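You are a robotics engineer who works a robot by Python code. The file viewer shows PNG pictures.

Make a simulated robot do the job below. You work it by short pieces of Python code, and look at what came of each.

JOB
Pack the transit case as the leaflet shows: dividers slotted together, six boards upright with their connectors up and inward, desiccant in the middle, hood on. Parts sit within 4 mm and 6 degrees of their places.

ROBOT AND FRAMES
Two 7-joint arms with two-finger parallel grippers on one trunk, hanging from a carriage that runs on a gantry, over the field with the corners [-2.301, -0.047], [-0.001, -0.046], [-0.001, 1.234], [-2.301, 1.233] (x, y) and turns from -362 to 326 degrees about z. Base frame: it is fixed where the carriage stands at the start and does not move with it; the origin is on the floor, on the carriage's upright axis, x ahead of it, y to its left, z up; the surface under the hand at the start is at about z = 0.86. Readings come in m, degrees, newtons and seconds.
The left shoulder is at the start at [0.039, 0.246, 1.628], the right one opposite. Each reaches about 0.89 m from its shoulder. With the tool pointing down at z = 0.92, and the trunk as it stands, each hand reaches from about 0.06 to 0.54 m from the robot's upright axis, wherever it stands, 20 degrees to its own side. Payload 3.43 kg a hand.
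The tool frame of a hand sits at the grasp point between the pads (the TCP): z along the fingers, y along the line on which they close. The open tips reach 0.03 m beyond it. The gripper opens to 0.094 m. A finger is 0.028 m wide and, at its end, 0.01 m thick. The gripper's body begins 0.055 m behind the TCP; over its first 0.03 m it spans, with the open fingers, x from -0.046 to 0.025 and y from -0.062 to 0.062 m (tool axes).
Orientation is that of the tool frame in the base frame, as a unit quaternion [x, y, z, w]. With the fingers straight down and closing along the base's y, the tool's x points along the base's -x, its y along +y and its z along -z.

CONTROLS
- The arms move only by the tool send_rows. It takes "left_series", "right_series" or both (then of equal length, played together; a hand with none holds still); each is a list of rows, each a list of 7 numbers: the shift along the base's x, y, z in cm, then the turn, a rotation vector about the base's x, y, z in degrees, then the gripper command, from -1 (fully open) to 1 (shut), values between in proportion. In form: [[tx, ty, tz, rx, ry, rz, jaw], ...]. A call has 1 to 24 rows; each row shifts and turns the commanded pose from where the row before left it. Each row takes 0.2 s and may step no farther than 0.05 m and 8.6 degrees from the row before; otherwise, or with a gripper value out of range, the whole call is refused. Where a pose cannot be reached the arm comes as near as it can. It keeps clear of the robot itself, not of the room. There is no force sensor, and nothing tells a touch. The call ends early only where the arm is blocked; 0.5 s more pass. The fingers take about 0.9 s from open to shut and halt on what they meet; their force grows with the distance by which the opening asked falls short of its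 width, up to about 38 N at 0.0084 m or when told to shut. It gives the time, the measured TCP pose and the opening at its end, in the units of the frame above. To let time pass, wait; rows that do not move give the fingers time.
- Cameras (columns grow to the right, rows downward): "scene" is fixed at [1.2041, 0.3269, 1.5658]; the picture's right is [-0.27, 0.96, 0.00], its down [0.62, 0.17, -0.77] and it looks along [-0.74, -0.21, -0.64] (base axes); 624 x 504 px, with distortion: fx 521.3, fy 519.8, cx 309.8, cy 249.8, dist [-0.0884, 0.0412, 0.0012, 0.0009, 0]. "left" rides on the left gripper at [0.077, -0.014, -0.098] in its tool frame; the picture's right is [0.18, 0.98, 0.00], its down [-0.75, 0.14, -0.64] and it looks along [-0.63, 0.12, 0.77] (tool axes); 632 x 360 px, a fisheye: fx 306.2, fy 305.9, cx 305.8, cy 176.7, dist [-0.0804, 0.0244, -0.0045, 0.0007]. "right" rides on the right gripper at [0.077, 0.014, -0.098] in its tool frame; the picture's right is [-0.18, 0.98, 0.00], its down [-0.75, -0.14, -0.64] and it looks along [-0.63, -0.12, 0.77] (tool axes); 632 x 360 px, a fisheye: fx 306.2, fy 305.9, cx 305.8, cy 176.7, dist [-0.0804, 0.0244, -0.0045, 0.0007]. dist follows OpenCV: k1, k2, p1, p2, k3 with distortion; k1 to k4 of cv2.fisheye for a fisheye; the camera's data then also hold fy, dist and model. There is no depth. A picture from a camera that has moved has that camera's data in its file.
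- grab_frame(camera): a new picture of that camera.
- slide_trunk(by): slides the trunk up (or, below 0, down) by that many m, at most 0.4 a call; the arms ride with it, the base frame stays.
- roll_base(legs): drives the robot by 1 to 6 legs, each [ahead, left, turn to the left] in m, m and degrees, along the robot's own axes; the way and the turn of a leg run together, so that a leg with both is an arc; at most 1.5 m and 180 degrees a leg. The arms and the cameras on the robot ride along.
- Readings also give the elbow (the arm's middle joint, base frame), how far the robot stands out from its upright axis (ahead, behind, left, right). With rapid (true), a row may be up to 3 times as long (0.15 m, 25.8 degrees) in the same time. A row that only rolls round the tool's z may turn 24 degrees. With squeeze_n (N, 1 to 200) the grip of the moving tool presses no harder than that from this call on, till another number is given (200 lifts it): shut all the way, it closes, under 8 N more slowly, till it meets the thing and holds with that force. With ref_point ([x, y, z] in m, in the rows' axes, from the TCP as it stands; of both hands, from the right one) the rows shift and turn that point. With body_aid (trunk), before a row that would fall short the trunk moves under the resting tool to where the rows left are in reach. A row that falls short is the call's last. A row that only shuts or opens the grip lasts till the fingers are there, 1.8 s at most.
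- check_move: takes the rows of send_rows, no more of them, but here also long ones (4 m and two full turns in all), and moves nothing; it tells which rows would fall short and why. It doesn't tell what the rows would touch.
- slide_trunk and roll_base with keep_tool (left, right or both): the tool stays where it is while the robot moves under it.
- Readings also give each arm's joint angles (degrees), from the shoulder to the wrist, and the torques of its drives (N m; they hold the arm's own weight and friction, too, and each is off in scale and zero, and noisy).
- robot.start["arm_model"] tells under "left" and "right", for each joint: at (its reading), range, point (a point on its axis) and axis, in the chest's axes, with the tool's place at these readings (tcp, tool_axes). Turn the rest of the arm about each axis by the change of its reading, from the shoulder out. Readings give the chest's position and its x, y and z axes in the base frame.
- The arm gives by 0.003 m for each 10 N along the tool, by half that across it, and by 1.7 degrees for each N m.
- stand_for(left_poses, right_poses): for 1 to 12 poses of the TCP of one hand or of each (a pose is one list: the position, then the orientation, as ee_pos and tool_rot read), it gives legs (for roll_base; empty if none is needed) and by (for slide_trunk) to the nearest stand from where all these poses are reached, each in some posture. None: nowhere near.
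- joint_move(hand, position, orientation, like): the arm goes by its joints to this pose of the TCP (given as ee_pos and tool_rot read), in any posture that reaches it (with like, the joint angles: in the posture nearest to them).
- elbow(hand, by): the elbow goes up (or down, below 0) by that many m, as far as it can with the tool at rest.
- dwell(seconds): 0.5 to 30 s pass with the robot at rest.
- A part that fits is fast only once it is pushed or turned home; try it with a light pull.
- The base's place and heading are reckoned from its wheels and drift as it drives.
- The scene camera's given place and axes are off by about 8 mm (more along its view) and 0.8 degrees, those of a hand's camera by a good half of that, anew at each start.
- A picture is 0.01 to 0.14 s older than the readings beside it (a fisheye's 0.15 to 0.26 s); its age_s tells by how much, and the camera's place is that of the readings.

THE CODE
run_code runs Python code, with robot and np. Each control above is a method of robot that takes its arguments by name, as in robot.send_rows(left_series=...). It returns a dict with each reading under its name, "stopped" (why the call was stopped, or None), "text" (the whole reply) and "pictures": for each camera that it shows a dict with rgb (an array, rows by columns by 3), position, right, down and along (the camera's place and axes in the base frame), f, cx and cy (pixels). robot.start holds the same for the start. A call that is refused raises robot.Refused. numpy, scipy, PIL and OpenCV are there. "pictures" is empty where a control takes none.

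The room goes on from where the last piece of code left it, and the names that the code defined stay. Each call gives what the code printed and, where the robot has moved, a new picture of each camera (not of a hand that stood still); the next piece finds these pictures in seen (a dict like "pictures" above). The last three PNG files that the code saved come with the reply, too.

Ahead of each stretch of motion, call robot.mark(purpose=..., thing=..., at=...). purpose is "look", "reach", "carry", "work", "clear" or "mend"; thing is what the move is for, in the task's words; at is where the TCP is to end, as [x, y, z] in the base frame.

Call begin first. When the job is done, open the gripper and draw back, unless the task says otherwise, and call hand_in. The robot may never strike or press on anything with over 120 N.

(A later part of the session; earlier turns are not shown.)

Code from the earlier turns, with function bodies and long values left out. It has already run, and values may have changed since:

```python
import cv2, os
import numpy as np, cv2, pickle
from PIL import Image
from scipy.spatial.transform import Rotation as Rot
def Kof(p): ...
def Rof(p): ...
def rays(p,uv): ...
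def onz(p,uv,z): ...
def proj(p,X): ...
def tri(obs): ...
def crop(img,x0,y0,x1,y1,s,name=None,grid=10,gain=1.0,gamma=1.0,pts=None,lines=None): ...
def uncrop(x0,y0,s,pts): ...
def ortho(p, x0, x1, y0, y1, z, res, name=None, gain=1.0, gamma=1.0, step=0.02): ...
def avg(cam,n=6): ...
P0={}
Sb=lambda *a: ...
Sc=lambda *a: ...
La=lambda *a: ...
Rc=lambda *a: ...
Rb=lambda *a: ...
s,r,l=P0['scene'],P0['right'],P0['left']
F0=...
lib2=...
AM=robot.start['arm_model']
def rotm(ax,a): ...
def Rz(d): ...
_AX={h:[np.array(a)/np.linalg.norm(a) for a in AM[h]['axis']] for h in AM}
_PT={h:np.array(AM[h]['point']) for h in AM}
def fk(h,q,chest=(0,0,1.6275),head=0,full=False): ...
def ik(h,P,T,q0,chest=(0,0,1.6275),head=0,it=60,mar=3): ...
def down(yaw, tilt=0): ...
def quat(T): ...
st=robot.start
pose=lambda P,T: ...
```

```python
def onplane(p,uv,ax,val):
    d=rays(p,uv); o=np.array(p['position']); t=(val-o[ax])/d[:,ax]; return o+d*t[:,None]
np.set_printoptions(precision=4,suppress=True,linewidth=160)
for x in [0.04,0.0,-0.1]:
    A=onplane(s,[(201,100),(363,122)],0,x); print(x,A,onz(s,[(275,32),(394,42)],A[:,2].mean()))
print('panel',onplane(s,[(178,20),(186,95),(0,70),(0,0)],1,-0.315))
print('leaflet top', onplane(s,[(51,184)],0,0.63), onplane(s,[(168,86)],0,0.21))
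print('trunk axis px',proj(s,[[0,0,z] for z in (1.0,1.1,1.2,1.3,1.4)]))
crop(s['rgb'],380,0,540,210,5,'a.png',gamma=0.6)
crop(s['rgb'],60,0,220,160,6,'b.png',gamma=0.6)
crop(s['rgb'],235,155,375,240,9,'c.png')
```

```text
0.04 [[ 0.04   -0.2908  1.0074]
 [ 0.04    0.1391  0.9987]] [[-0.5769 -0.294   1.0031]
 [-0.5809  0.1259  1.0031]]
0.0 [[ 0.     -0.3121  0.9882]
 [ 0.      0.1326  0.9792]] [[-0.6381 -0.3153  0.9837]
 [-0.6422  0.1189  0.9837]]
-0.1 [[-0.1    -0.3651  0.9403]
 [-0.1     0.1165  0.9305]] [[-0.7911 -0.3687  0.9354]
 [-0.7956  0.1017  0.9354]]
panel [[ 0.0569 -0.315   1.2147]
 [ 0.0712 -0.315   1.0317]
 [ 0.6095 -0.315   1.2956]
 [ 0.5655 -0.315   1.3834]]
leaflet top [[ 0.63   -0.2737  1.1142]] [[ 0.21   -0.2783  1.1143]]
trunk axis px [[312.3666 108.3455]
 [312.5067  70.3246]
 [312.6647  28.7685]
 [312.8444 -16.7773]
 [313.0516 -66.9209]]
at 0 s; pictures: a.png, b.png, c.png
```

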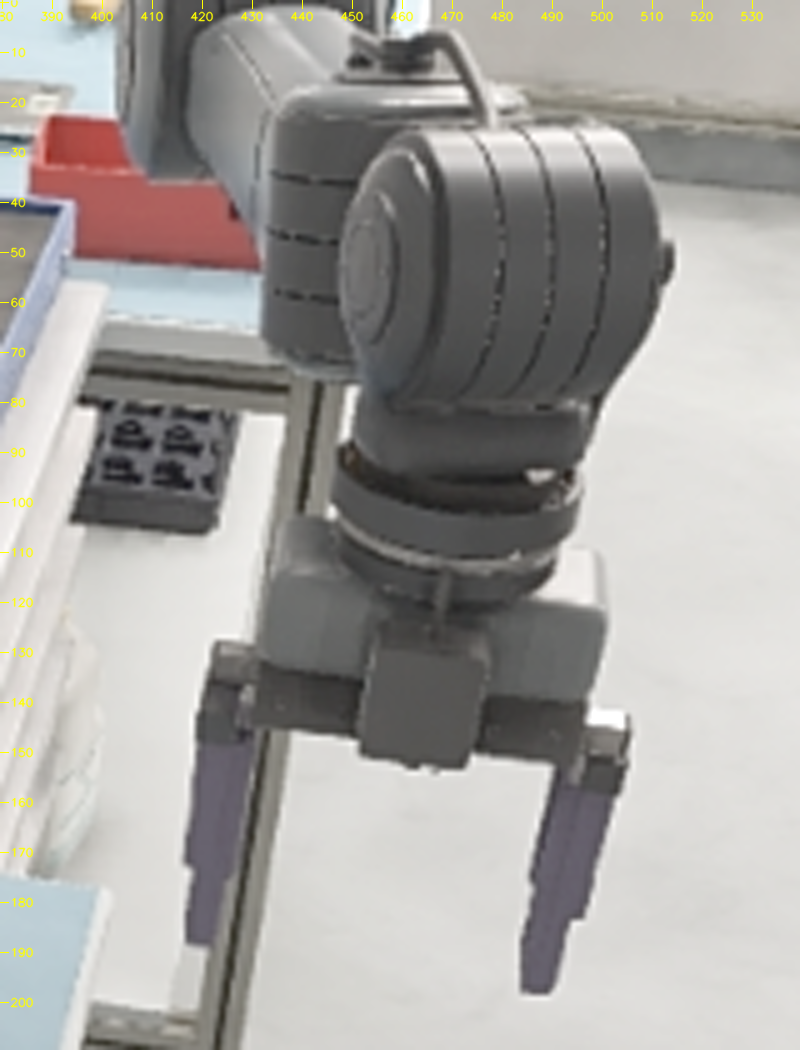

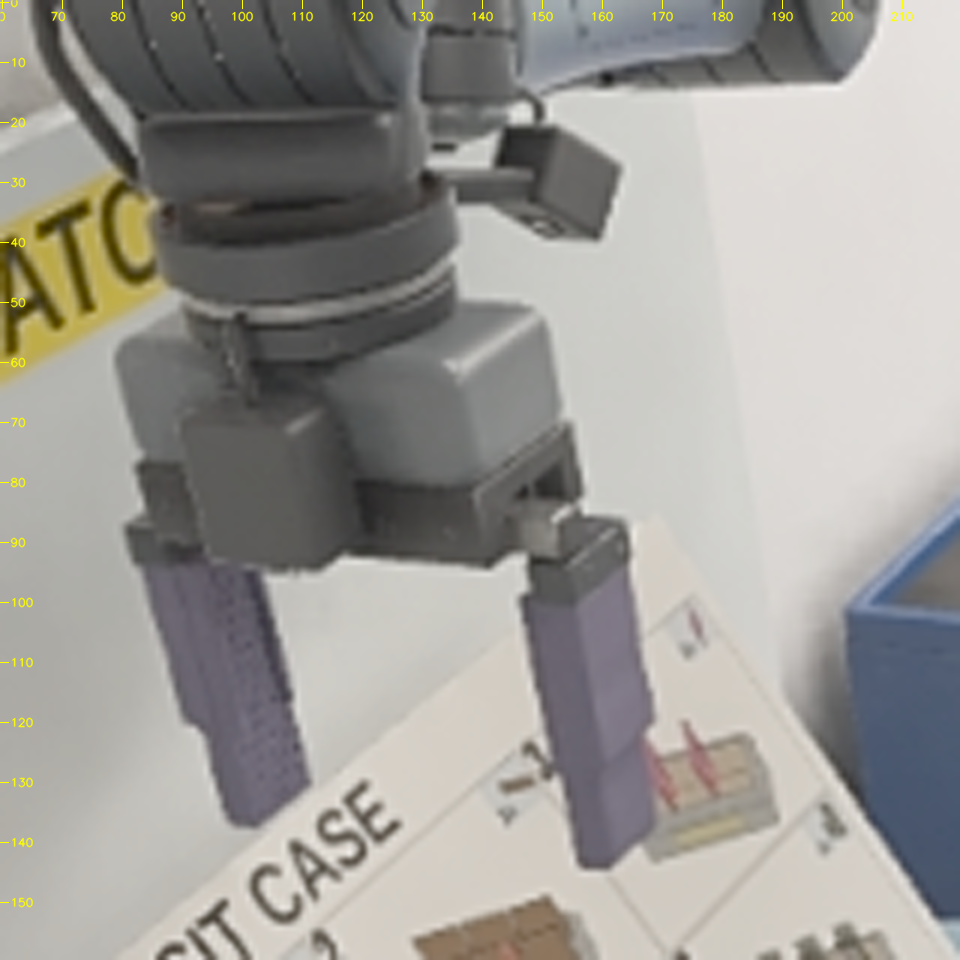

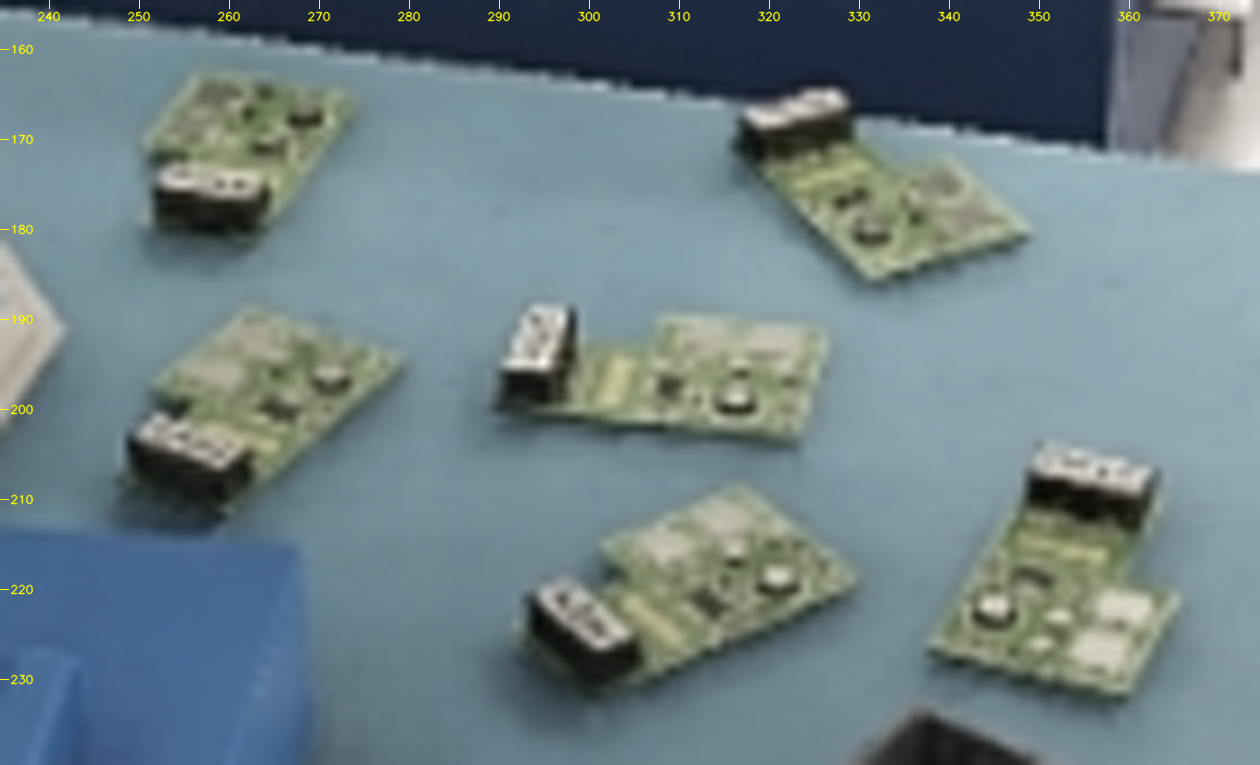

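```python
import time
zT=0.856
dirv=lambda a:np.array([np.cos(np.radians(a)),np.sin(np.radians(a)),0])
UP=np.array([0,0,1.])
Bs={'B1':((0.145,-0.103),3),'B2':((0.063,0.047),-138),'B3':((0.27,-0.063),-13),'B4':((0.198,0.008),-83),'B5':((0.313,0.055),-45),'B6':((0.215,0.163),175)}
Cc=np.array([0.468,0.152,zT]); ca=-22
def seeds(h):
    if h=='left': return [[10,20,10,90,0,-90,0],[40,60,0,60,0,-60,0],[0,60,-60,90,0,-60,90],[0,40,60,90,0,-60,-90],[-20,30,0,100,0,0,0]]
    return [[10,20,-10,90,0,-90,0],[40,60,0,60,0,-60,0],[0,60,-60,90,0,-60,90],[0,40,60,90,0,-60,-90],[-20,30,0,100,0,0,0]]
def reach(h,P,T,ch,hd,mar=8):
    for q0 in seeds(h):
        q,e=ik(h,np.array(P),T,q0,ch,hd,it=30,mar=mar)
        if e<1e-3: return q
    return None
poses={}
poses['L1']=([0.725,-0.012,0.93],down(0)); poses['C2']=([0.725,0.122,0.93],down(0)); poses['Des']=([0.835,0.12,0.93],down(0))
poses['case']=(Cc+UP*0.075,down(ca)); poses['caseX']=(Cc+UP*0.075,down(ca+90)); poses['caseX-']=(Cc+UP*0.075,down(ca-90)); poses['hood']=([0.46,-0.025,0.945],down(9))
for k,(xy,c) in Bs.items():
    poses[k+'u']=(np.r_[xy,zT+0.034]+dirv(c)*0.011,down(c,-45)); poses[k+'d']=(np.r_[xy,zT+0.034]+dirv(c)*0.011,down(c+180,45))
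for nm,nh in (('bk',ca+90),('fr',ca-90)):
    for j in (-1,1):
        P=Cc+dirv(ca)*0.067*j+UP*0.095
        poses[nm+str(j)+'u']=(P,down(nh+180,45)); poses[nm+str(j)+'d']=(P,down(nh,-45))
t0=time.time()
for h,yc,hd,zc in [('left',0.1,-60,1.25),('left',0.3,-60,1.25),('left',0.3,-75,1.25),('left',0.3,-90,1.25),('left',0.45,-75,1.25),('left',0.3,-75,1.4),('left',0.45,-60,1.35),('right',0.05,60,1.25),('right',0.05,75,1.3),('right',0.0,45,1.25),('right',0.0,30,1.35),('right',0.3,0,1.35),('left',0.0,0,1.35),('left',0.0,-30,1.35)]:
    bad=[k for k,(P,T) in poses.items() if reach(h,P,T,(0,yc,zc),hd) is None]
    print(h,yc,hd,zc,'FAIL:',' '.join(bad))
print(time.time()-t0)
```

```text
left 0.1 -60 1.25 FAIL: case caseX caseX- hood B1u B2u B2d B3u B4u B4d B5u B6u B6d bk-1u bk-1d bk1d fr-1u fr-1d fr1u fr1d
left 0.3 -60 1.25 FAIL: case caseX hood B1u B2u B2d B3u B4u B4d B5u B6u B6d bk-1u bk-1d fr-1u fr-1d fr1u fr1d
left 0.3 -75 1.25 FAIL: case caseX caseX- hood B1u B2u B2d B3u B4u B5u B6u B6d bk-1u bk-1d fr-1u fr-1d fr1u fr1d
left 0.3 -90 1.25 FAIL: case caseX caseX- hood B1u B2u B2d B3u B5u B6u B6d bk-1u bk-1d bk1d fr-1u fr-1d fr1u
left 0.45 -75 1.25 FAIL: case caseX hood B1u B2u B2d B3u B4u B4d B6u B6d fr-1u fr-1d fr1u fr1d
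left 0.3 -75 1.4 FAIL: B1u B2u B2d B3u B4u B6u B6d fr-1u fr-1d fr1u fr1d
left 0.45 -60 1.35 FAIL: L1 Des case caseX B1u B1d B2u B2d B3u B3d B4u B4d B5u B5d B6u B6d fr-1u fr-1d fr1d
right 0.05 60 1.25 FAIL: case hood B1u B1d B2u B2d B3u B3d B4u B4d B5u B5d B6u B6d bk-1u bk-1d bk1d fr-1u fr-1d fr1u fr1d
right 0.05 75 1.3 FAIL: case caseX caseX- hood B1u B1d B2u B2d B4u B5u B6u B6d bk-1u bk-1d fr-1u fr-1d
right 0.0 45 1.25 FAIL: case hood B1u B1d B3u B3d B4u B4d B5u B6u B6d bk-1u bk-1d bk1u bk1d fr-1u fr-1d
right 0.0 30 1.35 FAIL: Des case caseX caseX- hood B1u B3u B4u B5u B6u B6d bk-1u bk-1d bk1u bk1d
right 0.3 0 1.35 FAIL: L1 C2 Des case caseX- B4u B5u bk-1u bk-1d bk1u bk1d fr-1d fr1d
left 0.0 0 1.35 FAIL: L1 C2 Des caseX hood B1u B2u B2d B3u B3d B4u B4d B5u B5d B6u bk-1d bk1d fr-1u fr-1d fr1u fr1d
left 0.0 -30 1.35 FAIL: Des caseX hood B1u B2u B2d B3u B4u B4d B5u B6u bk-1d bk1d fr-1u fr-1d fr1u fr1d
40.112695932388306
at 0 s; pictures: none, as the robot has not moved
```

```python
print(os.cpu_count())
lib3 = r'''
def brot(ax,a):
    K=np.array([[0,-ax[2],ax[1]],[ax[2],0,-ax[0]],[-ax[1],ax[0],0]])
    return np.eye(3)+np.sin(a)[:,None,None]*K+(1-np.cos(a))[:,None,None]*(K@K)
def bfk(h,Q):
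    m=AM[h]; N=len(Q); R=np.broadcast_to(np.eye(3),(N,3,3)); t=np.zeros((N,3)); pts=[];axs=[]
    for i in range(7):
        p=_PT[h][i]; pw=R@p+t; pts.append(pw); axs.append(R@_AX[h][i])
        R=R@brot(_AX[h][i],np.radians(Q[:,i]-m['at'][i])); t=pw-R@p
    return R@np.array(m['tcp'])+t, R@np.array(m['tool_axes']).T, np.stack(pts,1), np.stack(axs,1)
def bik(h,P,T,Q0,it=40,mar=8):
    rg=np.array(AM[h]['range']); lo=rg[:,0]+mar; hi=rg[:,1]-mar; Q=np.clip(np.array(Q0,float),lo,hi)
    for k in range(it+1):
        p,t,pts,axs=bfk(h,Q)
        e=np.c_[P-p,0.2*Rot.from_matrix(T@t.transpose(0,2,1)).as_rotvec()]
        if k==it: break
        J=np.concatenate([np.cross(axs,p[:,None]-pts),0.2*axs],2).transpose(0,2,1)
        free=np.ones(Q.shape,bool)
        for _ in range(2):
            Jf=J*free[:,None,:]
            dq=(Jf.transpose(0,2,1)@np.linalg.solve(Jf@Jf.transpose(0,2,1)+3e-4*np.eye(6),e[...,None]))[...,0]
            free&=~(((Q<=lo+1e-6)&(dq<0))|((Q>=hi-1e-6)&(dq>0)))
        n=np.abs(dq).max(1,keepdims=True); dq*=np.minimum(1,0.35/np.maximum(n,1e-9))
        Q=np.clip(Q+np.degrees(dq),lo,hi)
    return Q,np.linalg.norm(e,axis=1),pts
def boxd(X,lo,hi):
    return np.linalg.norm(np.maximum(np.maximum(np.array(lo)-X,X-np.array(hi)),0),axis=-1)
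def envd(X):
    d=np.minimum(boxd(X,(-0.9,-0.5,0),(0.02,0.16,1.0)),X[...,2]-0.856)
    d=np.minimum(d,X[...,1]+0.38); d=np.minimum(d,boxd(X,(0.04,-0.4,0),(1.3,-0.31,1.4)))
    # leaflet slab
    a=np.array([-0.124,0.856]); b=np.array([-0.278,1.115]); v=b-a
    w=X[...,1:]-a; t=np.clip(w@v/(v@v),0,1); dl=np.linalg.norm(w-t[...,None]*v,axis=-1)
    inside=(w@np.array([v[1],-v[0]])<0)&(X[...,2]<1.115); dl=np.where(inside,0,dl)
    dx=np.maximum(np.maximum(0.2-X[...,0],X[...,0]-0.63),0)
    return np.minimum(d,np.hypot(dl,dx))
def armclear(pts):
    # pts N,7,3 in base frame
    ts=np.linspace(0,1,6)[None,:,None]; seg=lambda a,b:pts[:,a,None]*(1-ts)+pts[:,b,None]*ts
    X=np.concatenate([seg(1,3),seg(3,4),seg(4,5)],1)
    return envd(X).min(1)-0.06
'''
open('lib3.py','w').write(lib3); exec(lib3)
rng=np.random.default_rng(0)
def mkseeds(h,n):
    Q=np.c_[rng.uniform(-30,70,n),rng.uniform(0,70,n),rng.uniform(-90,90,n),rng.uniform(50,120,n),rng.uniform(-50,50,n),rng.uniform(-80,30,n),rng.uniform(-140,140,n)]
    return Q
def evalst(h,yc,hd,zc,poses,n=12,mar=8,xc=0):
    ks=list(poses); R=Rz(hd); ch=np.array([xc,yc,zc]); Sd=mkseeds(h,n)
    P=np.repeat(np.array([R.T@(np.array(poses[k][0])-ch) for k in ks]),n,0); T=np.repeat(np.array([R.T@poses[k][1] for k in ks]),n,0)
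    Q,e,pts=bik(h,P,T,np.tile(Sd,(len(ks),1)),it=30,mar=mar)
    cl=armclear(pts@R.T+ch)
    ok=(e<1e-3)&(cl>0.0)
    return {k:Q[i*n:(i+1)*n][ok[i*n:(i+1)*n]] for i,k in enumerate(ks)}
t0=time.time(); res=[]
for h,hds,ycs in (('left',(-110,-90,-70,-50,-30),(0.0,0.15,0.3,0.45)),('right',(0,30,50,70,90,110),(0.0,0.15,0.3))):
    for hd in hds:
        for yc in ycs:
            for zc in (1.45,1.58):
                o=evalst(h,yc,hd,zc,poses,n=8); bad=[k for k in o if len(o[k])==0]
                res.append((len(bad),h,yc,hd,zc,' '.join(bad)))
for x in sorted(res)[:30]: print(x)
print(time.time()-t0)
```

```text
2
(4, 'left', 0.3, -90, 1.45, 'B2u B2d B6u B6d')
(4, 'right', 0.15, 70, 1.45, 'B2u B2d B6u B6d')
(4, 'right', 0.3, 70, 1.45, 'B2u B2d B6u B6d')
(5, 'left', 0.0, -90, 1.58, 'Des B2u B2d B6u B6d')
(5, 'left', 0.0, -70, 1.58, 'Des B2u B2d B6u B6d')
(5, 'left', 0.0, -50, 1.58, 'Des B2u B2d B6u B6d')
(5, 'left', 0.15, -110, 1.58, 'Des B2u B2d B6u B6d')
(5, 'left', 0.15, -90, 1.58, 'Des B2u B2d B6u B6d')
(5, 'left', 0.15, -70, 1.58, 'Des B2u B2d B6u B6d')
(5, 'left', 0.45, -110, 1.45, 'Des B2u B2d B6u B6d')
(5, 'right', 0.0, 70, 1.58, 'Des B2u B2d B6u B6d')
(5, 'right', 0.0, 90, 1.58, 'Des B2u B2d B6u B6d')
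(5, 'right', 0.0, 110, 1.58, 'Des B2u B2d B6u B6d')
(5, 'right', 0.15, 50, 1.58, 'Des B2u B2d B6u B6d')
(5, 'right', 0.15, 70, 1.58, 'Des B2u B2d B6u B6d')
(5, 'right', 0.15, 90, 1.58, 'Des B2u B2d B6u B6d')
(5, 'right', 0.3, 50, 1.45, 'Des B2u B2d B6u B6d')
(6, 'left', 0.3, -110, 1.58, 'L1 Des B2u B2d B6u B6d')
(6, 'left', 0.3, -90, 1.58, 'L1 Des B2u B2d B6u B6d')
(6, 'right', 0.0, 70, 1.45, 'B2u B2d B4u B4d B6u B6d')
(6, 'right', 0.15, 110, 1.58, 'L1 Des B2u B2d B6u B6d')
(6, 'right', 0.3, 50, 1.58, 'L1 Des B2u B2d B6u B6d')
(6, 'right', 0.3, 70, 1.58, 'L1 Des B2u B2d B6u B6d')
(7, 'left', 0.0, -70, 1.45, 'B2u B2d B4u B4d B6u B6d bk-1u')
(7, 'left', 0.0, -30, 1.58, 'L1 C2 Des B2u B2d B6u B6d')
(7, 'left', 0.15, -50, 1.58, 'L1 C2 Des B2u B2d B6u B6d')
(7, 'left', 0.45, -90, 1.45, 'L1 Des B2u B2d B6u B6d fr-1d')
(7, 'right', 0.0, 90, 1.45, 'B1u B2u B2d B3u B4u B6u B6d')
(7, 'right', 0.15, 50, 1.45, 'Des B2u B2d B6u B6d bk1u bk1d')
(7, 'right', 0.3, 30, 1.58, 'L1 C2 Des B2u B2d B6u B6d')
9.45764446258545
at 0 s; pictures: none, as the robot has not moved
```

```python
poses2={k:v for k,v in poses.items() if k in ('L1','C2','Des','case','caseX','caseX-','hood')}
poses2['Des_up']=([0.835,0.12,1.0],down(0)); poses2['case_up']=(Cc+UP*0.16,down(ca)); poses2['look']=([0.36,0.2,1.04],down(ca))
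tl={'B1':48,'B2':22,'B3':22,'B4':48,'B5':25,'B6':48}
for k,(xy,c) in Bs.items():
    poses2[k+'u']=(np.r_[xy,zT+0.034]+dirv(c)*0.005,down(c,-tl[k])); poses2[k+'d']=(np.r_[xy,zT+0.034]+dirv(c)*0.005,down(c+180,tl[k]))
for nm,nh,ln in (('bk',ca+90,66),('fr',ca-90,42)):
    for j in (-1,1):
        P=Cc+dirv(ca)*0.067*j+UP*0.095
        poses2[nm+str(j)+'u']=(P,down(nh+180,ln)); poses2[nm+str(j)+'d']=(P,down(nh,-ln))
res=[]
for hd in (60,70,80,90):
    for yc in (0.1,0.17,0.24,0.31):
        for zc in (1.44,1.5):
            o=evalst('right',yc,hd,zc,poses2,n=16); bad=[k for k in o if len(o[k])==0]
            res.append((len(bad),yc,hd,zc,' '.join(bad),'| few: '+' '.join(k for k in o if 0<len(o[k])<3)))
for x in sorted(res)[:20]: print(x)
```

```text
(3, 0.1, 70, 1.44, 'look B6u B6d', '| few: B4u bk-1d bk1d')
(3, 0.1, 80, 1.44, 'look B6u B6d', '| few: B2u B4u bk1d')
(3, 0.1, 80, 1.5, 'B4u B6u B6d', '| few: B1u bk1d')
(3, 0.17, 60, 1.44, 'look B6u B6d', '| few: B3u bk-1d bk1d')
(3, 0.17, 60, 1.5, 'Des B6u B6d', '| few: bk-1d bk1d')
(3, 0.17, 70, 1.44, 'look B6u B6d', '| few: B1u B3u B4u bk-1d bk1d')
(3, 0.17, 70, 1.5, 'look B6u B6d', '| few: B4u bk1d')
(3, 0.17, 80, 1.5, 'look B6u B6d', '| few: ')
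(4, 0.1, 60, 1.44, 'B4u B4d B6u B6d', '| few: look B2u bk-1d bk1d')
(4, 0.1, 90, 1.5, 'look B4u B6u B6d', '| few: ')
(4, 0.17, 90, 1.5, 'Des look B6u B6d', '| few: B3u fr-1d')
(4, 0.24, 60, 1.5, 'Des look B6u B6d', '| few: B1u')
(4, 0.24, 80, 1.5, 'Des look B6u B6d', '| few: case_up')
(4, 0.31, 70, 1.5, 'Des look B6u B6d', '| few: case_up')
(4, 0.31, 80, 1.5, 'Des look B6u B6d', '| few: ')
(5, 0.1, 70, 1.5, 'Des B6u B6d bk1u bk1d', '| few: ')
(5, 0.1, 90, 1.44, 'look B2u B2d B6u B6d', '| few: B4u B5u bk-1d fr-1d')
(5, 0.24, 60, 1.44, 'look B5u B6u B6d bk-1d', '| few: bk1d')
(5, 0.24, 70, 1.5, 'Des look B6u B6d bk1d', '| few: B1u bk-1d')
(5, 0.31, 60, 1.5, 'Des look B6u B6d bk1d', '| few: bk-1d fr1d')
at 0 s; pictures: none, as the robot has not moved
```

```python
robot.mark(purpose='reach',thing='long divider',at=[0.725,0.033,0.93])
r1=robot.roll_base(legs=[[0,0.17,0],[0,0,75]]); print(r1['stopped'])
r1=robot.slide_trunk(by=-0.165); print(r1['text'])
```

```text
None
t: 7.1
left_ee_pos: [-0.2294, 0.7107, 0.9798]
left_tool_rot: [-0.606, 0.796, -0.001, 0.0]
left_finger_gap: 0.0941
left_joint angles: [7.2, 3.4, 12.4, 93.1, 9.1, -101.0, -21.7]
left_joint torques: [11.39, 2.21, 0.74, 8.06, -0.02, -0.04, -0.09]
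left_elbow: [-0.2345, 0.3543, 1.1333]
right_ee_pos: [0.2798, 0.6655, 1.0549]
right_tool_rot: [-0.606, 0.795, 0.0, 0.0]
right_finger_gap: 0.0939
right_joint angles: [24.0, -5.9, -8.3, 82.5, -6.7, -107.2, 16.4]
right_joint torques: [15.99, -1.85, 0.08, 6.83, -0.27, 0.08, -0.01]
right_elbow: [0.2555, 0.3129, 1.1692]
trunk travel left (down, up): [-0.616, 0.165]
robot x, y, heading: [0.0012, 0.1717, 74.3]
stands out: [0.6, 0.094, 0.425, 0.309]
chest position: [0.0006, 0.1715, 1.4632]
chest axes: [[0.2649, 0.9643, 0.0001], [-0.9643, 0.2649, 0.0], [0.0, -0.0001, 1.0]]
at 7 s; pictures: scene, right, left
```

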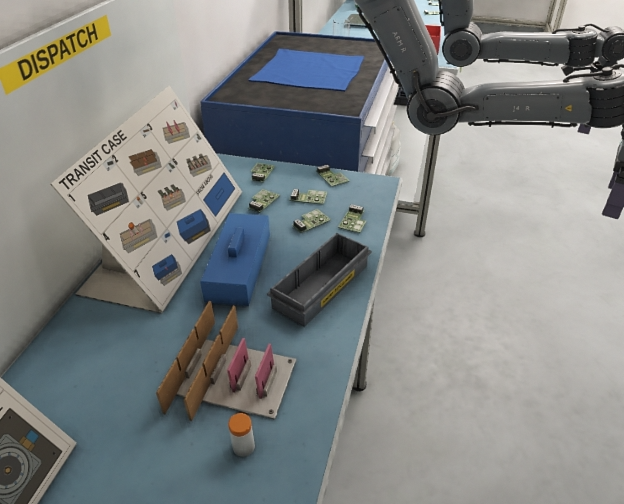

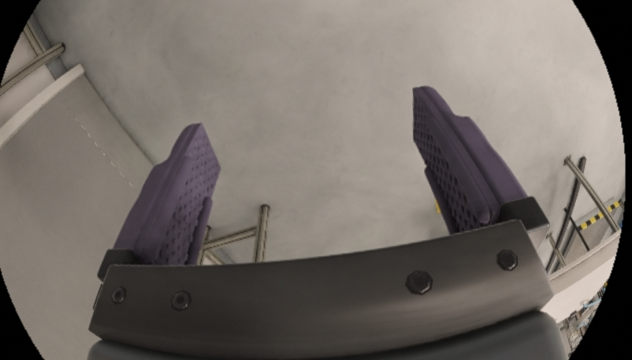

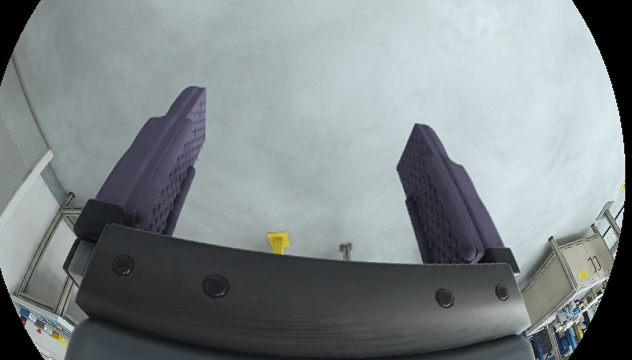

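```python
lib4 = r'''
H='right'
class St: pass
G=St(); G.views=[]; G.log=[]
def upd(r):
    G.r=r; G.P=np.array(r[H+'_ee_pos']); G.T=Rot.from_quat(r[H+'_tool_rot']).as_matrix(); G.gap=r[H+'_finger_gap']; G.q=np.array(r[H+'_joint angles'])
def sync():
    G.cP=G.P.copy(); G.cT=G.T.copy()
def jaw(gap): return float(np.clip(1-2*gap/0.094,-1,1))
def mkrows(wps,P=None,T=None,j=None,step=0.045,ang=8.0):
    # wps: list of (P,T,jaw[,step[,ang]]); None keeps the value
    P=G.cP.copy() if P is None else P; T=G.cT.copy() if T is None else T; j=G.j if j is None else j; rows=[]
    for w in wps:
        P1=P if w[0] is None else np.array(w[0],float); T1=T if w[1] is None else w[1]; j1=j if w[2] is None else w[2]
        st=w[3] if len(w)>3 else step; an=w[4] if len(w)>4 else ang
        rv=np.degrees(Rot.from_matrix(T1@T.T).as_rotvec()); d=P1-P
        n=max(1,int(np.ceil(np.linalg.norm(d)/st-1e-9)),int(np.ceil(np.linalg.norm(rv)/an-1e-9)))
        for i in range(n): rows.append([*map(float,d/n*100),*map(float,rv/n),float(j1)])
        P,T,j=P1,T1,j1
    return rows,P,T,j
def check(wps,**k):
    rows,P,T,j=mkrows(wps,**k)
    if len(rows)>24: rows,P,T,j=mkrows([w[:3] for w in wps],step=10,ang=170)
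    r=robot.check_move(**{H+'_series':rows}); print(len(rows),'rows:',r['text']); return r
def report():
    e=G.P-G.cP; er=np.degrees(Rot.from_matrix(G.T@G.cT.T).as_rotvec())
    print('t',G.r['t'],'stopped',G.r['stopped'],'P',G.P,'err mm',np.round(e*1000,1),'deg',np.round(er,2),'gap',G.gap,'q',G.q,'elbow',G.r[H+'_elbow'],'tau',G.r[H+'_joint torques'])
def send(rows,**k):
    for i in range(0,len(rows),24):
        part=rows[i:i+24]
        r=robot.send_rows(**{H+'_series':part},**k); upd(r)
        for w in part:
            G.cP=G.cP+np.array(w[:3])/100; G.cT=Rot.from_rotvec(np.radians(w[3:6])).as_matrix()@G.cT; G.j=w[6]
        G.log.append((G.cP.copy(),G.cT.copy(),G.P.copy(),G.T.copy(),G.q.copy(),r[H+'_joint torques']))
        if r['stopped']: print('STOPPED',r['text']); report(); return False
    report(); return True
def go(wps,step=0.045,ang=8.0,**k):
    rows,P,T,j=mkrows(wps,step=step,ang=ang); return send(rows,**k)
def snap(name,n=4):
    v={'name':name,'P':G.P.copy(),'T':G.T.copy(),'gap':G.gap,'cP':G.cP.copy(),'cT':G.cT.copy(),'q':G.q.copy()}
    robot.grab_frame(camera=H)
    v['hand']=avg(H,n)[0]; v['scene']=avg('scene',3)[0]; V[name]=v; return v
V={}
'''
open('lib4.py','w').write(lib4); exec(lib4)
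upd(r1); sync(); G.j=-1
v=snap('stand'); 
def rect(p,O,ex,ey,w,h,res):
    a,b=np.meshgrid(np.arange(0,w,res),np.arange(0,h,res)); X=np.array(O)+a[...,None]*np.array(ex)+b[...,None]*np.array(ey)
    uv=proj(p,X.reshape(-1,3)).astype(np.float32)
    return cv2.remap(p['rgb'],uv[:,0].reshape(a.shape),uv[:,1].reshape(a.shape),cv2.INTER_LANCZOS4)
a=onplane(s,[(51,184)],0,0.632)[0]; b=onz(s,[(161.7,311.7)],0.86)[0]; ey=b-a; print(a,b); ey[0]=0; ey/=np.linalg.norm(ey)
Image.fromarray(rect(v['scene'],a+[0.01,0,0],[-1,0,0],ey,0.44,0.31,0.0003)).save('a.png')
check([([0.45,0.30,1.04],down(72),jaw(0.028)),([0.465,0.16,1.03],down(68),None)])
check([([0.45,0.30,1.04],down(72),jaw(0.028)),([0.465,0.16,1.03],down(68),None),([0.725,0.033,0.99],down(0),None)])
```

```text
[ 0.632  -0.2716  1.1158] [ 0.634 -0.118  0.86 ]
13 rows: right hand would fall short: row 2, 3, 4, 5, 6, 7, 8, 9, 10, 11, 12, 13 (row 2: the arm would meet the robot's body; short by 0.033 m and 0.0 degrees; another posture of the arm reaches the last pose; with body_aid the robot looks for a place from which the rows are in reach)
22 rows: right hand would fall short: row 2, 3, 4, 5, 6, 7, 8, 9, 10, 11, 12, 13 (row 2: the arm would meet the robot's body; short by 0.033 m and 0.0 degrees; another posture of the arm reaches the last pose; with body_aid the robot looks for a place from which the rows are in reach)
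at 7 s; pictures: scene, a.png
```

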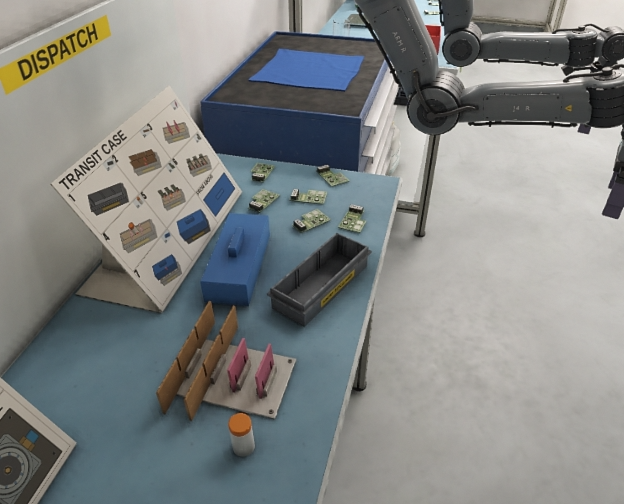

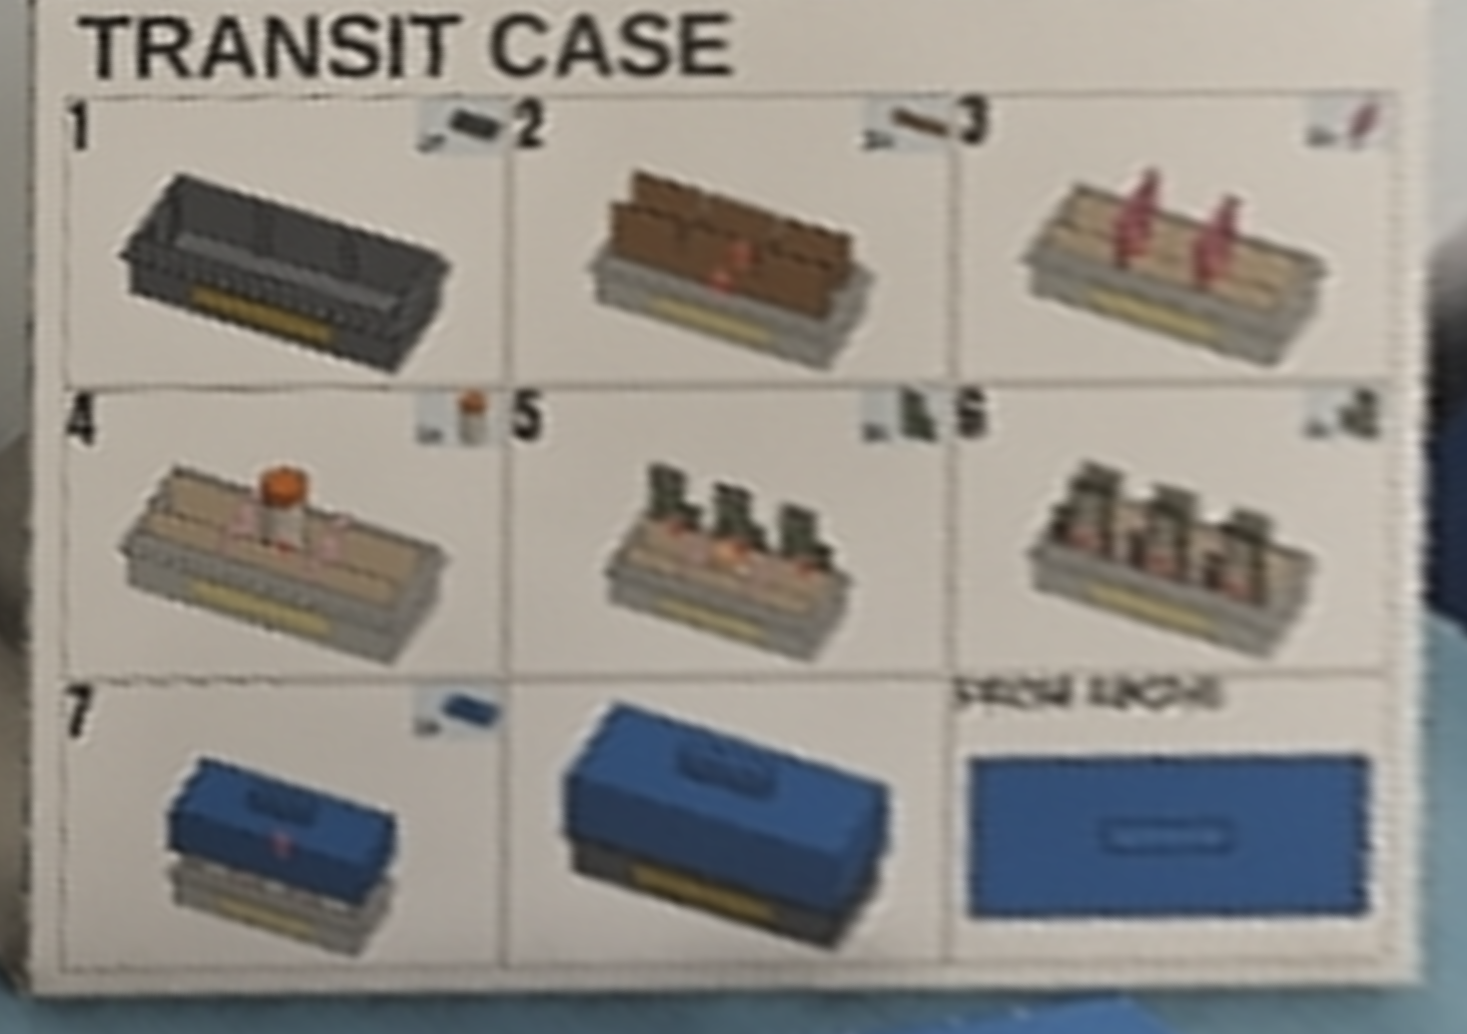

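```python
def chk(wps,dz=0,tag=''):
    w2=[(np.array(w[0])-[0,0,dz],w[1],w[2] if len(w)>2 else None) for w in wps]
    rows,P,T,j=mkrows(w2,step=10,ang=170)
    r=robot.check_move(**{H+'_series':rows}); print(tag,'dz',dz,':',r['text'][:330])
for dz in (0,0.05,0.1):
    chk([([0.42,0.50,1.0],down(68)),([0.47,0.30,1.0],down(68)),([0.465,0.16,1.0],down(68)),([0.6,0.08,1.0],down(30)),([0.725,0.033,0.99],down(0)),([0.725,0.033,0.93],down(0)),([0.725,0.033,0.99],down(0)),([0.47,0.15,0.99],down(-22)),([0.47,0.15,0.92],down(-22))],dz,'A')
    chk([([0.42,0.50,1.0],down(68,10)),([0.47,0.30,1.0],down(68,10)),([0.465,0.16,1.0],down(68,10)),([0.6,0.08,1.0],down(30)),([0.725,0.033,0.99],down(0))],dz,'B')
    chk([([0.6,0.50,1.0],down(40)),([0.725,0.2,1.0],down(0)),([0.725,0.033,0.99],down(0)),([0.47,0.15,0.99],down(-22)),([0.47,0.15,0.92],down(-22)),([0.47,0.15,0.99],down(-22)),([0.725,0.12,0.99],down(0)),([0.44,0.16,0.99],down(68)),([0.44,0.16,0.92],down(68))],dz,'C')
```

```text
A dz 0 : right hand would fall short: row 1, 2, 3, 4, 5, 6, 7, 8, 9 (row 1: the arm would meet the robot's body; short by 0.072 m and 2.0 degrees; another posture of the arm reaches the last pose; with body_aid the robot looks for a place from which the rows are in reach)
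B dz 0 : right hand would fall short: row 2 (row 2: the arm would meet the robot's body; short by 0.109 m and 0.0 degrees; another posture of the arm reaches the last pose; with body_aid the robot looks for a place from which the rows are in reach)
C dz 0 : right hand would fall short: row 4, 5, 6, 8, 9 (row 4: the arm would meet the robot's body; short by 0.071 m and 6.0 degrees; another posture of the arm reaches the last pose; with body_aid the robot looks for a place from which the rows are in reach)
A dz 0.05 : right hand would fall short: row 2, 9 (row 2: the arm would meet the robot's body; short by 0.027 m and 0.0 degrees; another posture of the arm reaches the last pose; with body_aid the robot looks for a place from which the rows are in reach)
B dz 0.05 : right hand would fall short: row 2, 3, 4, 5 (row 2: the arm would meet the robot's body; short by 0.062 m and 0.0 degrees; another posture of the arm reaches the last pose; with body_aid the robot looks for a place from which the rows are in reach)
C dz 0.05 : right hand would fall short: row 4, 5, 6, 8, 9 (row 4: the arm would meet the robot's body; short by 0.042 m and 3.0 degrees; another posture of the arm reaches the last pose; with body_aid the robot looks for a place from which the rows are in reach)
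A dz 0.1 : right hand would fall short: row 3, 4, 8 (row 3: the arm would meet the robot's body; short by 0.043 m and 0.0 degrees; another posture of the arm reaches the last pose; with body_aid the robot looks for a place from which the rows are in reach)
B dz 0.1 : every row is in reach
C dz 0.1 : right hand would fall short: row 4 (row 4: the arm would meet the robot's body; short by 0.021 m and 2.0 degrees; another posture of the arm reaches the last pose; with body_aid the robot looks for a place from which the rows are in reach)
at 7 s; pictures: scene
```

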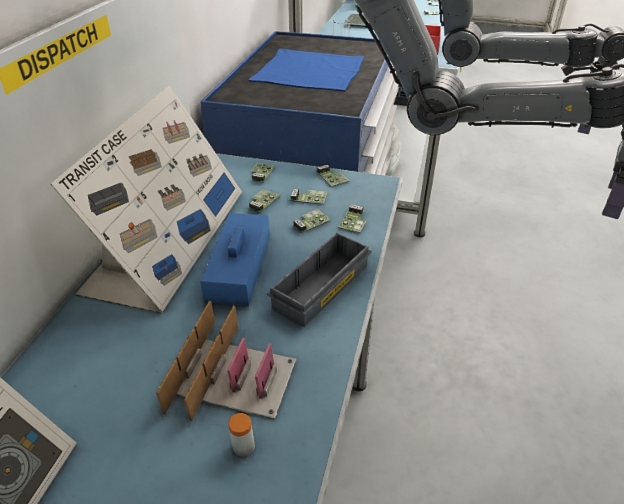

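```python
import re
def stance(): 
    r=G.r; ax=np.array(r['chest axes']); return np.array(r['chest position']),np.degrees(np.arctan2(ax[0][1],ax[0][0]))
def hyp(wps,yc,hd,zc,xc=0.0):
    c0,h0=stance(); R=Rz(h0-hd); c1=np.array([xc,yc,zc])
    w2=[(R@(np.array(w[0])-c1)+c0,R@w[1],None) for w in wps]
    rows,P,T,j=mkrows(w2,step=10,ang=179)
    t=robot.check_move(**{H+'_series':rows})['text']
    if 'every row' in t: return 'ok'
    m=re.search(r'fall short: row ([\d, ]+) \(row \d+: ([^;]*); short by ([\d.]+) m and ([\d.]+)',t)
    return (m.group(1)+' ['+m.group(2)[-22:]+' '+m.group(3)+' '+m.group(4)+']') if m else t
seq1=[([0.465,0.16,1.0],down(60)),([0.725,0.033,0.99],down(0)),([0.725,-0.012,0.92],down(0)),([0.725,-0.012,0.99],down(0)),([0.46,0.135,0.99],down(-22)),([0.46,0.135,0.92],down(-22)),([0.46,0.135,0.99],down(-22)),
      ([0.725,0.12,0.99],down(0)),([0.725,0.12,0.92],down(0)),([0.725,0.12,0.99],down(0)),([0.44,0.165,0.99],down(68)),([0.44,0.165,0.92],down(68)),([0.44,0.165,0.99],down(68)),([0.835,0.12,0.97],down(0)),([0.835,0.12,0.93],down(0))]
t0=time.time()
for hd in (30,45,60,74.6):
    for yc in (-0.04,0.06,0.1715):
        for zc in (1.463,1.54,1.6):
            print(hd,yc,zc,hyp(seq1,yc,hd,zc))
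print(time.time()-t0)
```

```text
30 -0.04 1.463 3, 8, 9, 10, 11, 14, 15 [the arm is stretched 0.004 0.0]
30 -0.04 1.54 2, 3, 4, 8, 9, 10, 11, 14, 15 [the arm is stretched 0.04 8.0]
30 -0.04 1.6 2, 3, 4, 5, 8, 9, 10, 11, 14, 15 [the arm is stretched 0.111 23.0]
30 0.06 1.463 1, 2, 9, 14, 15 [ meet the robot's body 0.065 18.0]
30 0.06 1.54 3, 8, 9, 10, 14, 15 [the arm is stretched 0.055 0.0]
30 0.06 1.6 2, 3, 4, 8, 9, 10, 11, 14, 15 [the arm is stretched 0.04 8.0]
30 0.1715 1.463 1, 2, 11, 12, 13, 14, 15 [ meet the robot's body 0.157 25.0]
30 0.1715 1.54 3, 9, 10, 14, 15 [the arm is stretched 0.02 0.0]
30 0.1715 1.6 2, 3, 4, 8, 9, 10, 14, 15 [the arm is stretched 0.009 2.0]
45 -0.04 1.463 1, 11, 13, 14, 15 [ meet the robot's body 0.021 3.0]
45 -0.04 1.54 8, 9, 10, 14, 15 [the arm is stretched 0.005 0.0]
45 -0.04 1.6 2, 3, 4, 8, 9, 10, 11, 14, 15 [the arm is stretched 0.007 1.0]
45 0.06 1.463 1, 2, 11, 12, 13, 14, 15 [ meet the robot's body 0.139 10.0]
45 0.06 1.54 9, 14, 15 [the arm is stretched 0.008 0.0]
45 0.06 1.6 3, 9, 10, 14, 15 [the arm is stretched 0.035 0.0]
45 0.1715 1.463 1, 2, 5, 11, 12, 14, 15 [ meet the robot's body 0.252 13.0]
45 0.1715 1.54 1, 2, 14, 15 [ meet the robot's body 0.198 9.0]
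45 0.1715 1.6 3, 9, 14, 15 [the arm is stretched 0.026 0.0]
60 -0.04 1.463 1, 2, 11, 13, 14, 15 [ meet the robot's body 0.135 0.0]
60 -0.04 1.54 14, 15 [the arm is stretched 0.071 11.0]
60 -0.04 1.6 3, 9, 10, 14, 15 [the arm is stretched 0.005 0.0]
60 0.06 1.463 1, 2, 11, 12, 13, 15 [ meet the robot's body 0.25 0.0]
60 0.06 1.54 14, 15 [the arm is stretched 0.033 6.0]
60 0.06 1.6 9, 14, 15 [the arm is stretched 0.01 0.0]
60 0.1715 1.463 1, 2, 3, 4, 5, 6, 8, 11, 12, 13, 14 [ meet the robot's body 0.356 0.0]
60 0.1715 1.54 1, 2, 5, 6, 7, 11, 12, 13, 14, 15 [ meet the robot's body 0.319 0.0]
60 0.1715 1.6 14, 15 [the arm is stretched 0.056 9.0]
74.6 -0.04 1.463 1, 2, 11, 12, 13, 14, 15 [ meet the robot's body 0.242 10.0]
74.6 -0.04 1.54 14, 15 [the arm is stretched 0.031 5.0]
74.6 -0.04 1.6 9, 14, 15 [the arm is stretched 0.008 0.0]
74.6 0.06 1.463 1, 2, 3, 4, 5, 6, 11, 12, 13, 14 [ meet the robot's body 0.353 11.0]
74.6 0.06 1.54 1, 6, 7, 12, 13, 14, 15 [ meet the robot's body 0.08 2.0]
74.6 0.06 1.6 5, 14, 15 [ meet the robot's body 0.042 3.0]
74.6 0.1715 1.463 1, 2, 3, 4, 5, 6, 7, 8, 9, 10, 11, 12, 13, 14, 15 [ meet the robot's body 0.455 12.0]
74.6 0.1715 1.54 1, 2, 5, 6, 7, 11, 12, 13, 15 [ meet the robot's body 0.413 11.0]
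74.6 0.1715 1.6 1, 2, 3, 4, 5, 6, 7, 8, 9, 10, 11, 12, 13, 14, 15 [ meet the robot's body 0.196 5.0]
96.45514035224915
at 7 s; pictures: scene
```

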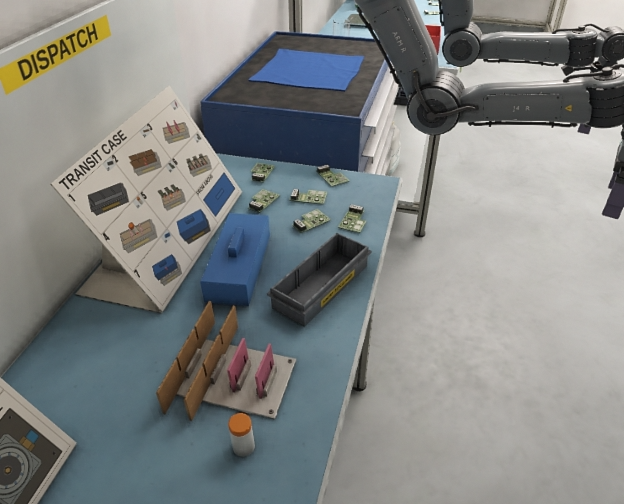

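```python
c0,h0=stance(); print(c0,h0)
def divseq(first):
    return first+[([0.725,0.033,0.98],down(0)),([0.725,-0.012,0.925],down(0)),([0.725,-0.012,0.98],down(0)),([0.46,0.135,0.98],down(-22)),([0.46,0.135,0.92],down(-22)),([0.46,0.135,0.98],down(-22)),
      ([0.725,0.033,0.98],down(0)),([0.475,0.17,0.98],down(-22)),([0.475,0.17,0.92],down(-22)),([0.475,0.17,0.98],down(-22)),
      ([0.725,0.12,0.98],down(0)),([0.725,0.12,0.925],down(0)),([0.725,0.12,0.98],down(0)),([0.435,0.165,0.98],down(68)),([0.435,0.165,0.92],down(68)),([0.435,0.165,0.98],down(68)),([0.725,0.08,0.98],down(0))]
fa=[([0.42,0.50,1.03],down(68)),([0.47,0.30,1.0],down(68)),([0.465,0.16,1.0],down(68))]
for hd,yc,zc in [(h0,0.1715,1.57),(h0,0.1715,1.60),(h0,0.1715,1.625),(60,0.1715,1.57),(60,0.1715,1.59),(60,0.12,1.56),(60,0.12,1.58),(60,0.06,1.54),(60,0.06,1.57),(52,0.12,1.56),(52,0.17,1.57),(h0,0.06,1.58),(h0,0.0,1.56)]:
    print(round(hd),yc,zc,hyp(divseq(fa),yc,hd,zc))
```

```text
[0.0006 0.1715 1.4632] 74.6393550726586
75 0.1715 1.57 ok
75 0.1715 1.6 ok
75 0.1715 1.625 5, 7 [the arm is stretched 0.017 0.0]
60 0.1715 1.57 ok
60 0.1715 1.59 ok
60 0.12 1.56 ok
60 0.12 1.58 ok
60 0.06 1.54 ok
60 0.06 1.57 ok
52 0.12 1.56 ok
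52 0.17 1.57 ok
75 0.06 1.58 ok
75 0.0 1.56 ok
at 7 s; pictures: scene
```

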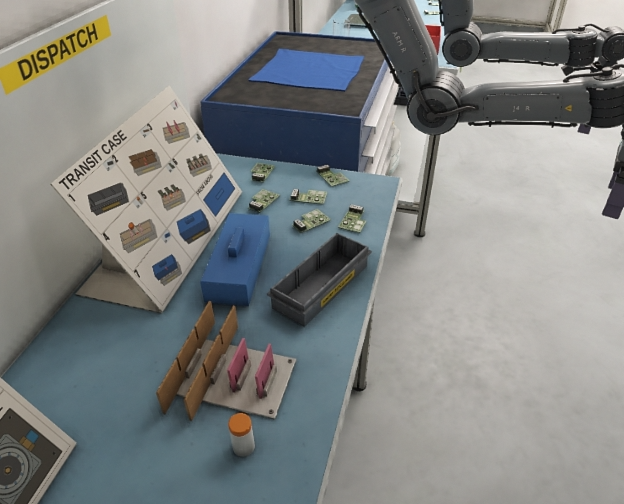

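```python
robot.mark(purpose='reach',thing='long divider',at=[0.725,0.033,0.93])
r1=robot.slide_trunk(by=0.117); upd(r1); sync(); print(r1['chest position'],G.P)
w=[([0.42,0.50,1.04],down(68),jaw(0.028)),([0.47,0.30,1.0],down(68),None),([0.478,0.172,1.0],down(68),None)]
r=check(w)
if 'every row' in r['text']:
    go(w); v=snap('look1'); print({k:v['hand'][k] for k in ('position','right','down','along','age_s')}); print(G.r['chest position'])
    crop(v['hand']['rgb'],100,0,560,240,3,'a.png',grid=20)
```

```text
[-0.0007, 0.1713, 1.5796] [0.2791 0.6662 1.1701]
14 rows: every row is in reach
t 13.1 stopped None P [0.4769 0.1759 1.0014] err mm [-1.1  3.9  1.4] deg [ 0.16 -0.03 -0.02] gap 0.0282 q [-15.7 -13.2  68.3 104.4 -70.  -79.5   7.8] elbow [0.1795, 0.0793, 1.2544] tau [-2.93, 5.15, 2.36, 6.62, -0.26, 0.02, -0.02]
{'position': array([0.4349, 0.1101, 1.0989]), 'right': array([-0.842 ,  0.5394,  0.0005]), 'down': array([0.413 , 0.6442, 0.6438]), 'along': array([ 0.3469,  0.5423, -0.7652]), 'age_s': 0.219}
[-0.0014, 0.1713, 1.5806]
at 13 s; pictures: scene, right, left, a.png
```

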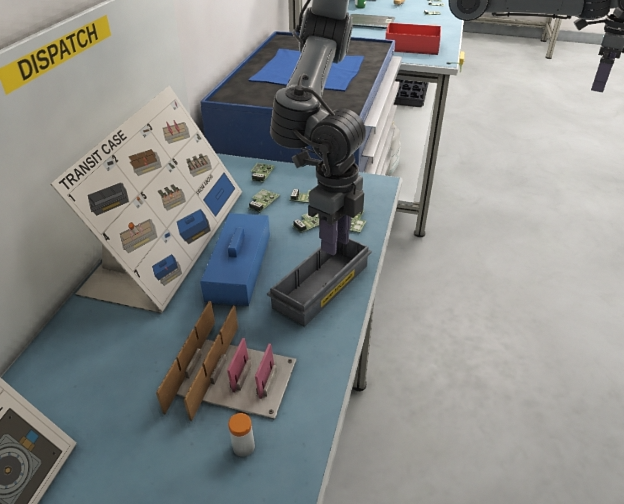

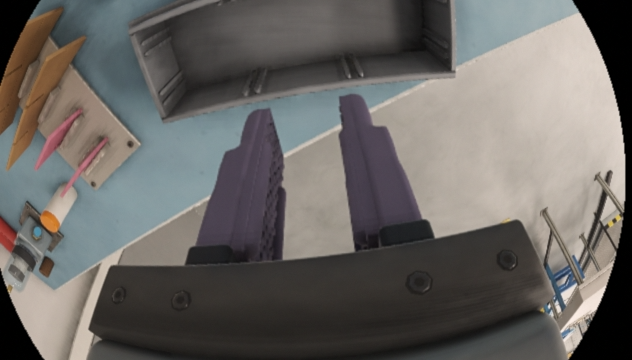

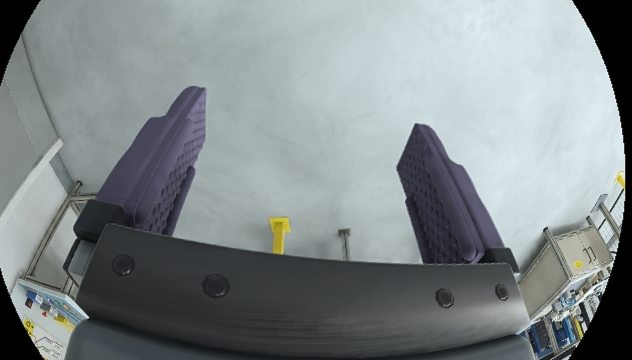

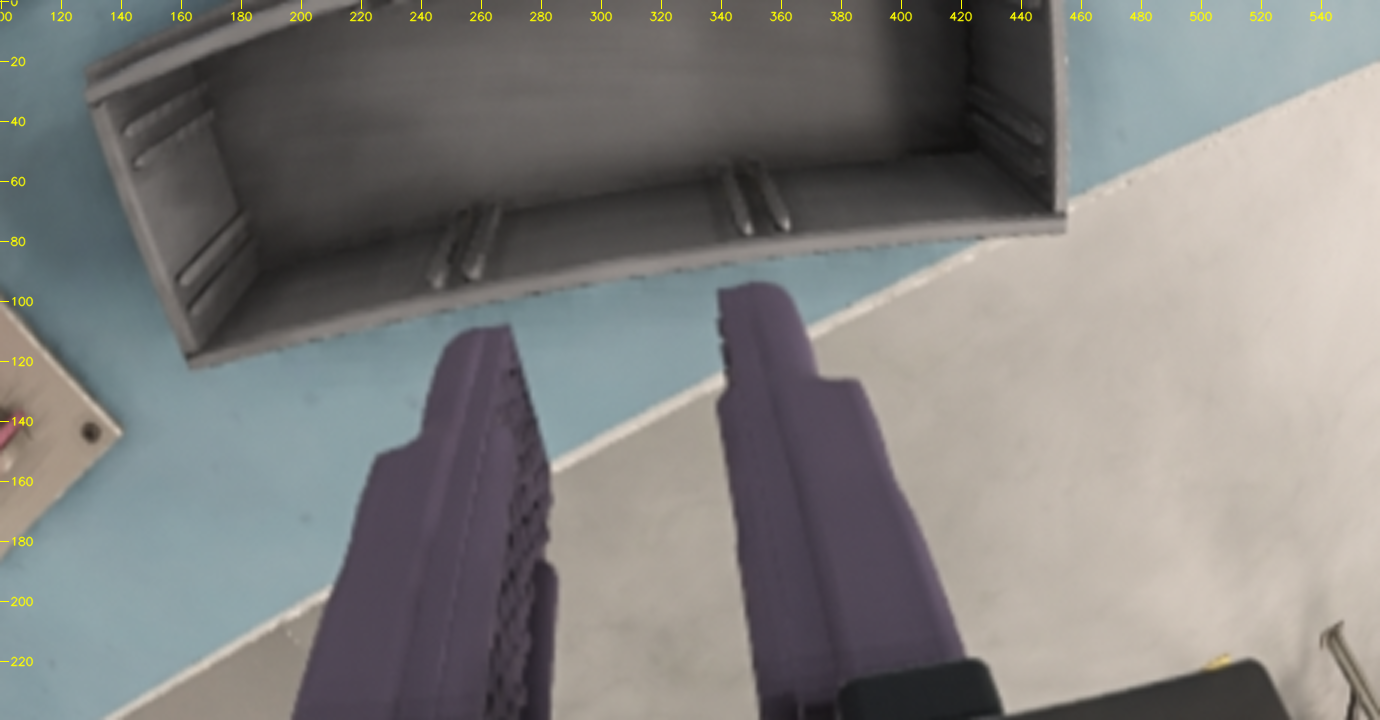

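```python
robot.mark(purpose='reach',thing='long divider',at=[0.725,0.033,0.93])
w1=[([0.565,0.125,1.0],down(42),None)]; w2=[([0.715,0.01,0.985],down(0),None)]
r=check(w1+w2)
if 'every row' in r['text']:
    go(w1); v=snap('look2'); crop(v['hand']['rgb'],0,0,632,260,2,'a.png',grid=20)
    go(w2); v=snap('look3'); crop(v['hand']['rgb'],100,0,560,260,3,'b.png',grid=20)
def mount(p,P,T): return T.T@(np.array(p['position'])-P), Rof(p)@T
print(mount(P0['right'],np.array(st['right_ee_pos']),Rot.from_quat(st['right_tool_rot']).as_matrix()))
for k,v in V.items(): print(k,mount(v['hand'],v['P'],v['T']))
```

```text
10 rows: every row is in reach
t 14.4 stopped None P [0.5663 0.1272 1.0007] err mm [1.3 2.2 0.7] deg [ 0.02  0.26 -0.16] gap 0.0282 q [ -5.4  -4.1  84.4  92.1 -65.3 -84.5  13.4] elbow [0.2457, 0.1147, 1.2427] tau [-2.5, 8.26, 1.66, 6.96, -0.33, 0.08, -0.07]
t 16.5 stopped None P [0.7144 0.0105 0.9867] err mm [-0.6  0.5  1.7] deg [0.   0.11 0.  ] gap 0.0282 q [ -8.1  21.7  89.1  57.1 -37.3 -76.1  22. ] elbow [0.3863, 0.0633, 1.2809] tau [-4.3, 15.7, 2.2, 7.55, -0.24, 0.03, -0.06]
(array([ 0.0764,  0.0135, -0.0974]), array([[-0.185 ,  0.9827, -0.0013],
       [-0.7518, -0.1423, -0.6439],
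       [-0.6329, -0.1182,  0.7651]]))
stand (array([ 0.0757,  0.0148, -0.0964]), array([[-0.1842,  0.9829,  0.0012],
       [-0.7536, -0.1405, -0.6422],
       [-0.631 , -0.1191,  0.7666]]))
look1 (array([ 0.0765,  0.0143, -0.0977]), array([[-0.1844,  0.9828,  0.0005],
       [-0.7538, -0.141 , -0.6418],
       [-0.6307, -0.1187,  0.7669]]))
look2 (array([ 0.078 ,  0.0146, -0.0972]), array([[-0.1818,  0.9834,  0.0006],
       [-0.7541, -0.139 , -0.6418],
       [-0.6311, -0.1171,  0.7668]]))
look3 (array([ 0.0771,  0.0154, -0.0974]), array([[-0.183 ,  0.9831,  0.0021],
       [-0.7559, -0.1392, -0.6397],
       [-0.6285, -0.1188,  0.7686]]))
at 17 s; pictures: scene, right, a.png, b.png
```

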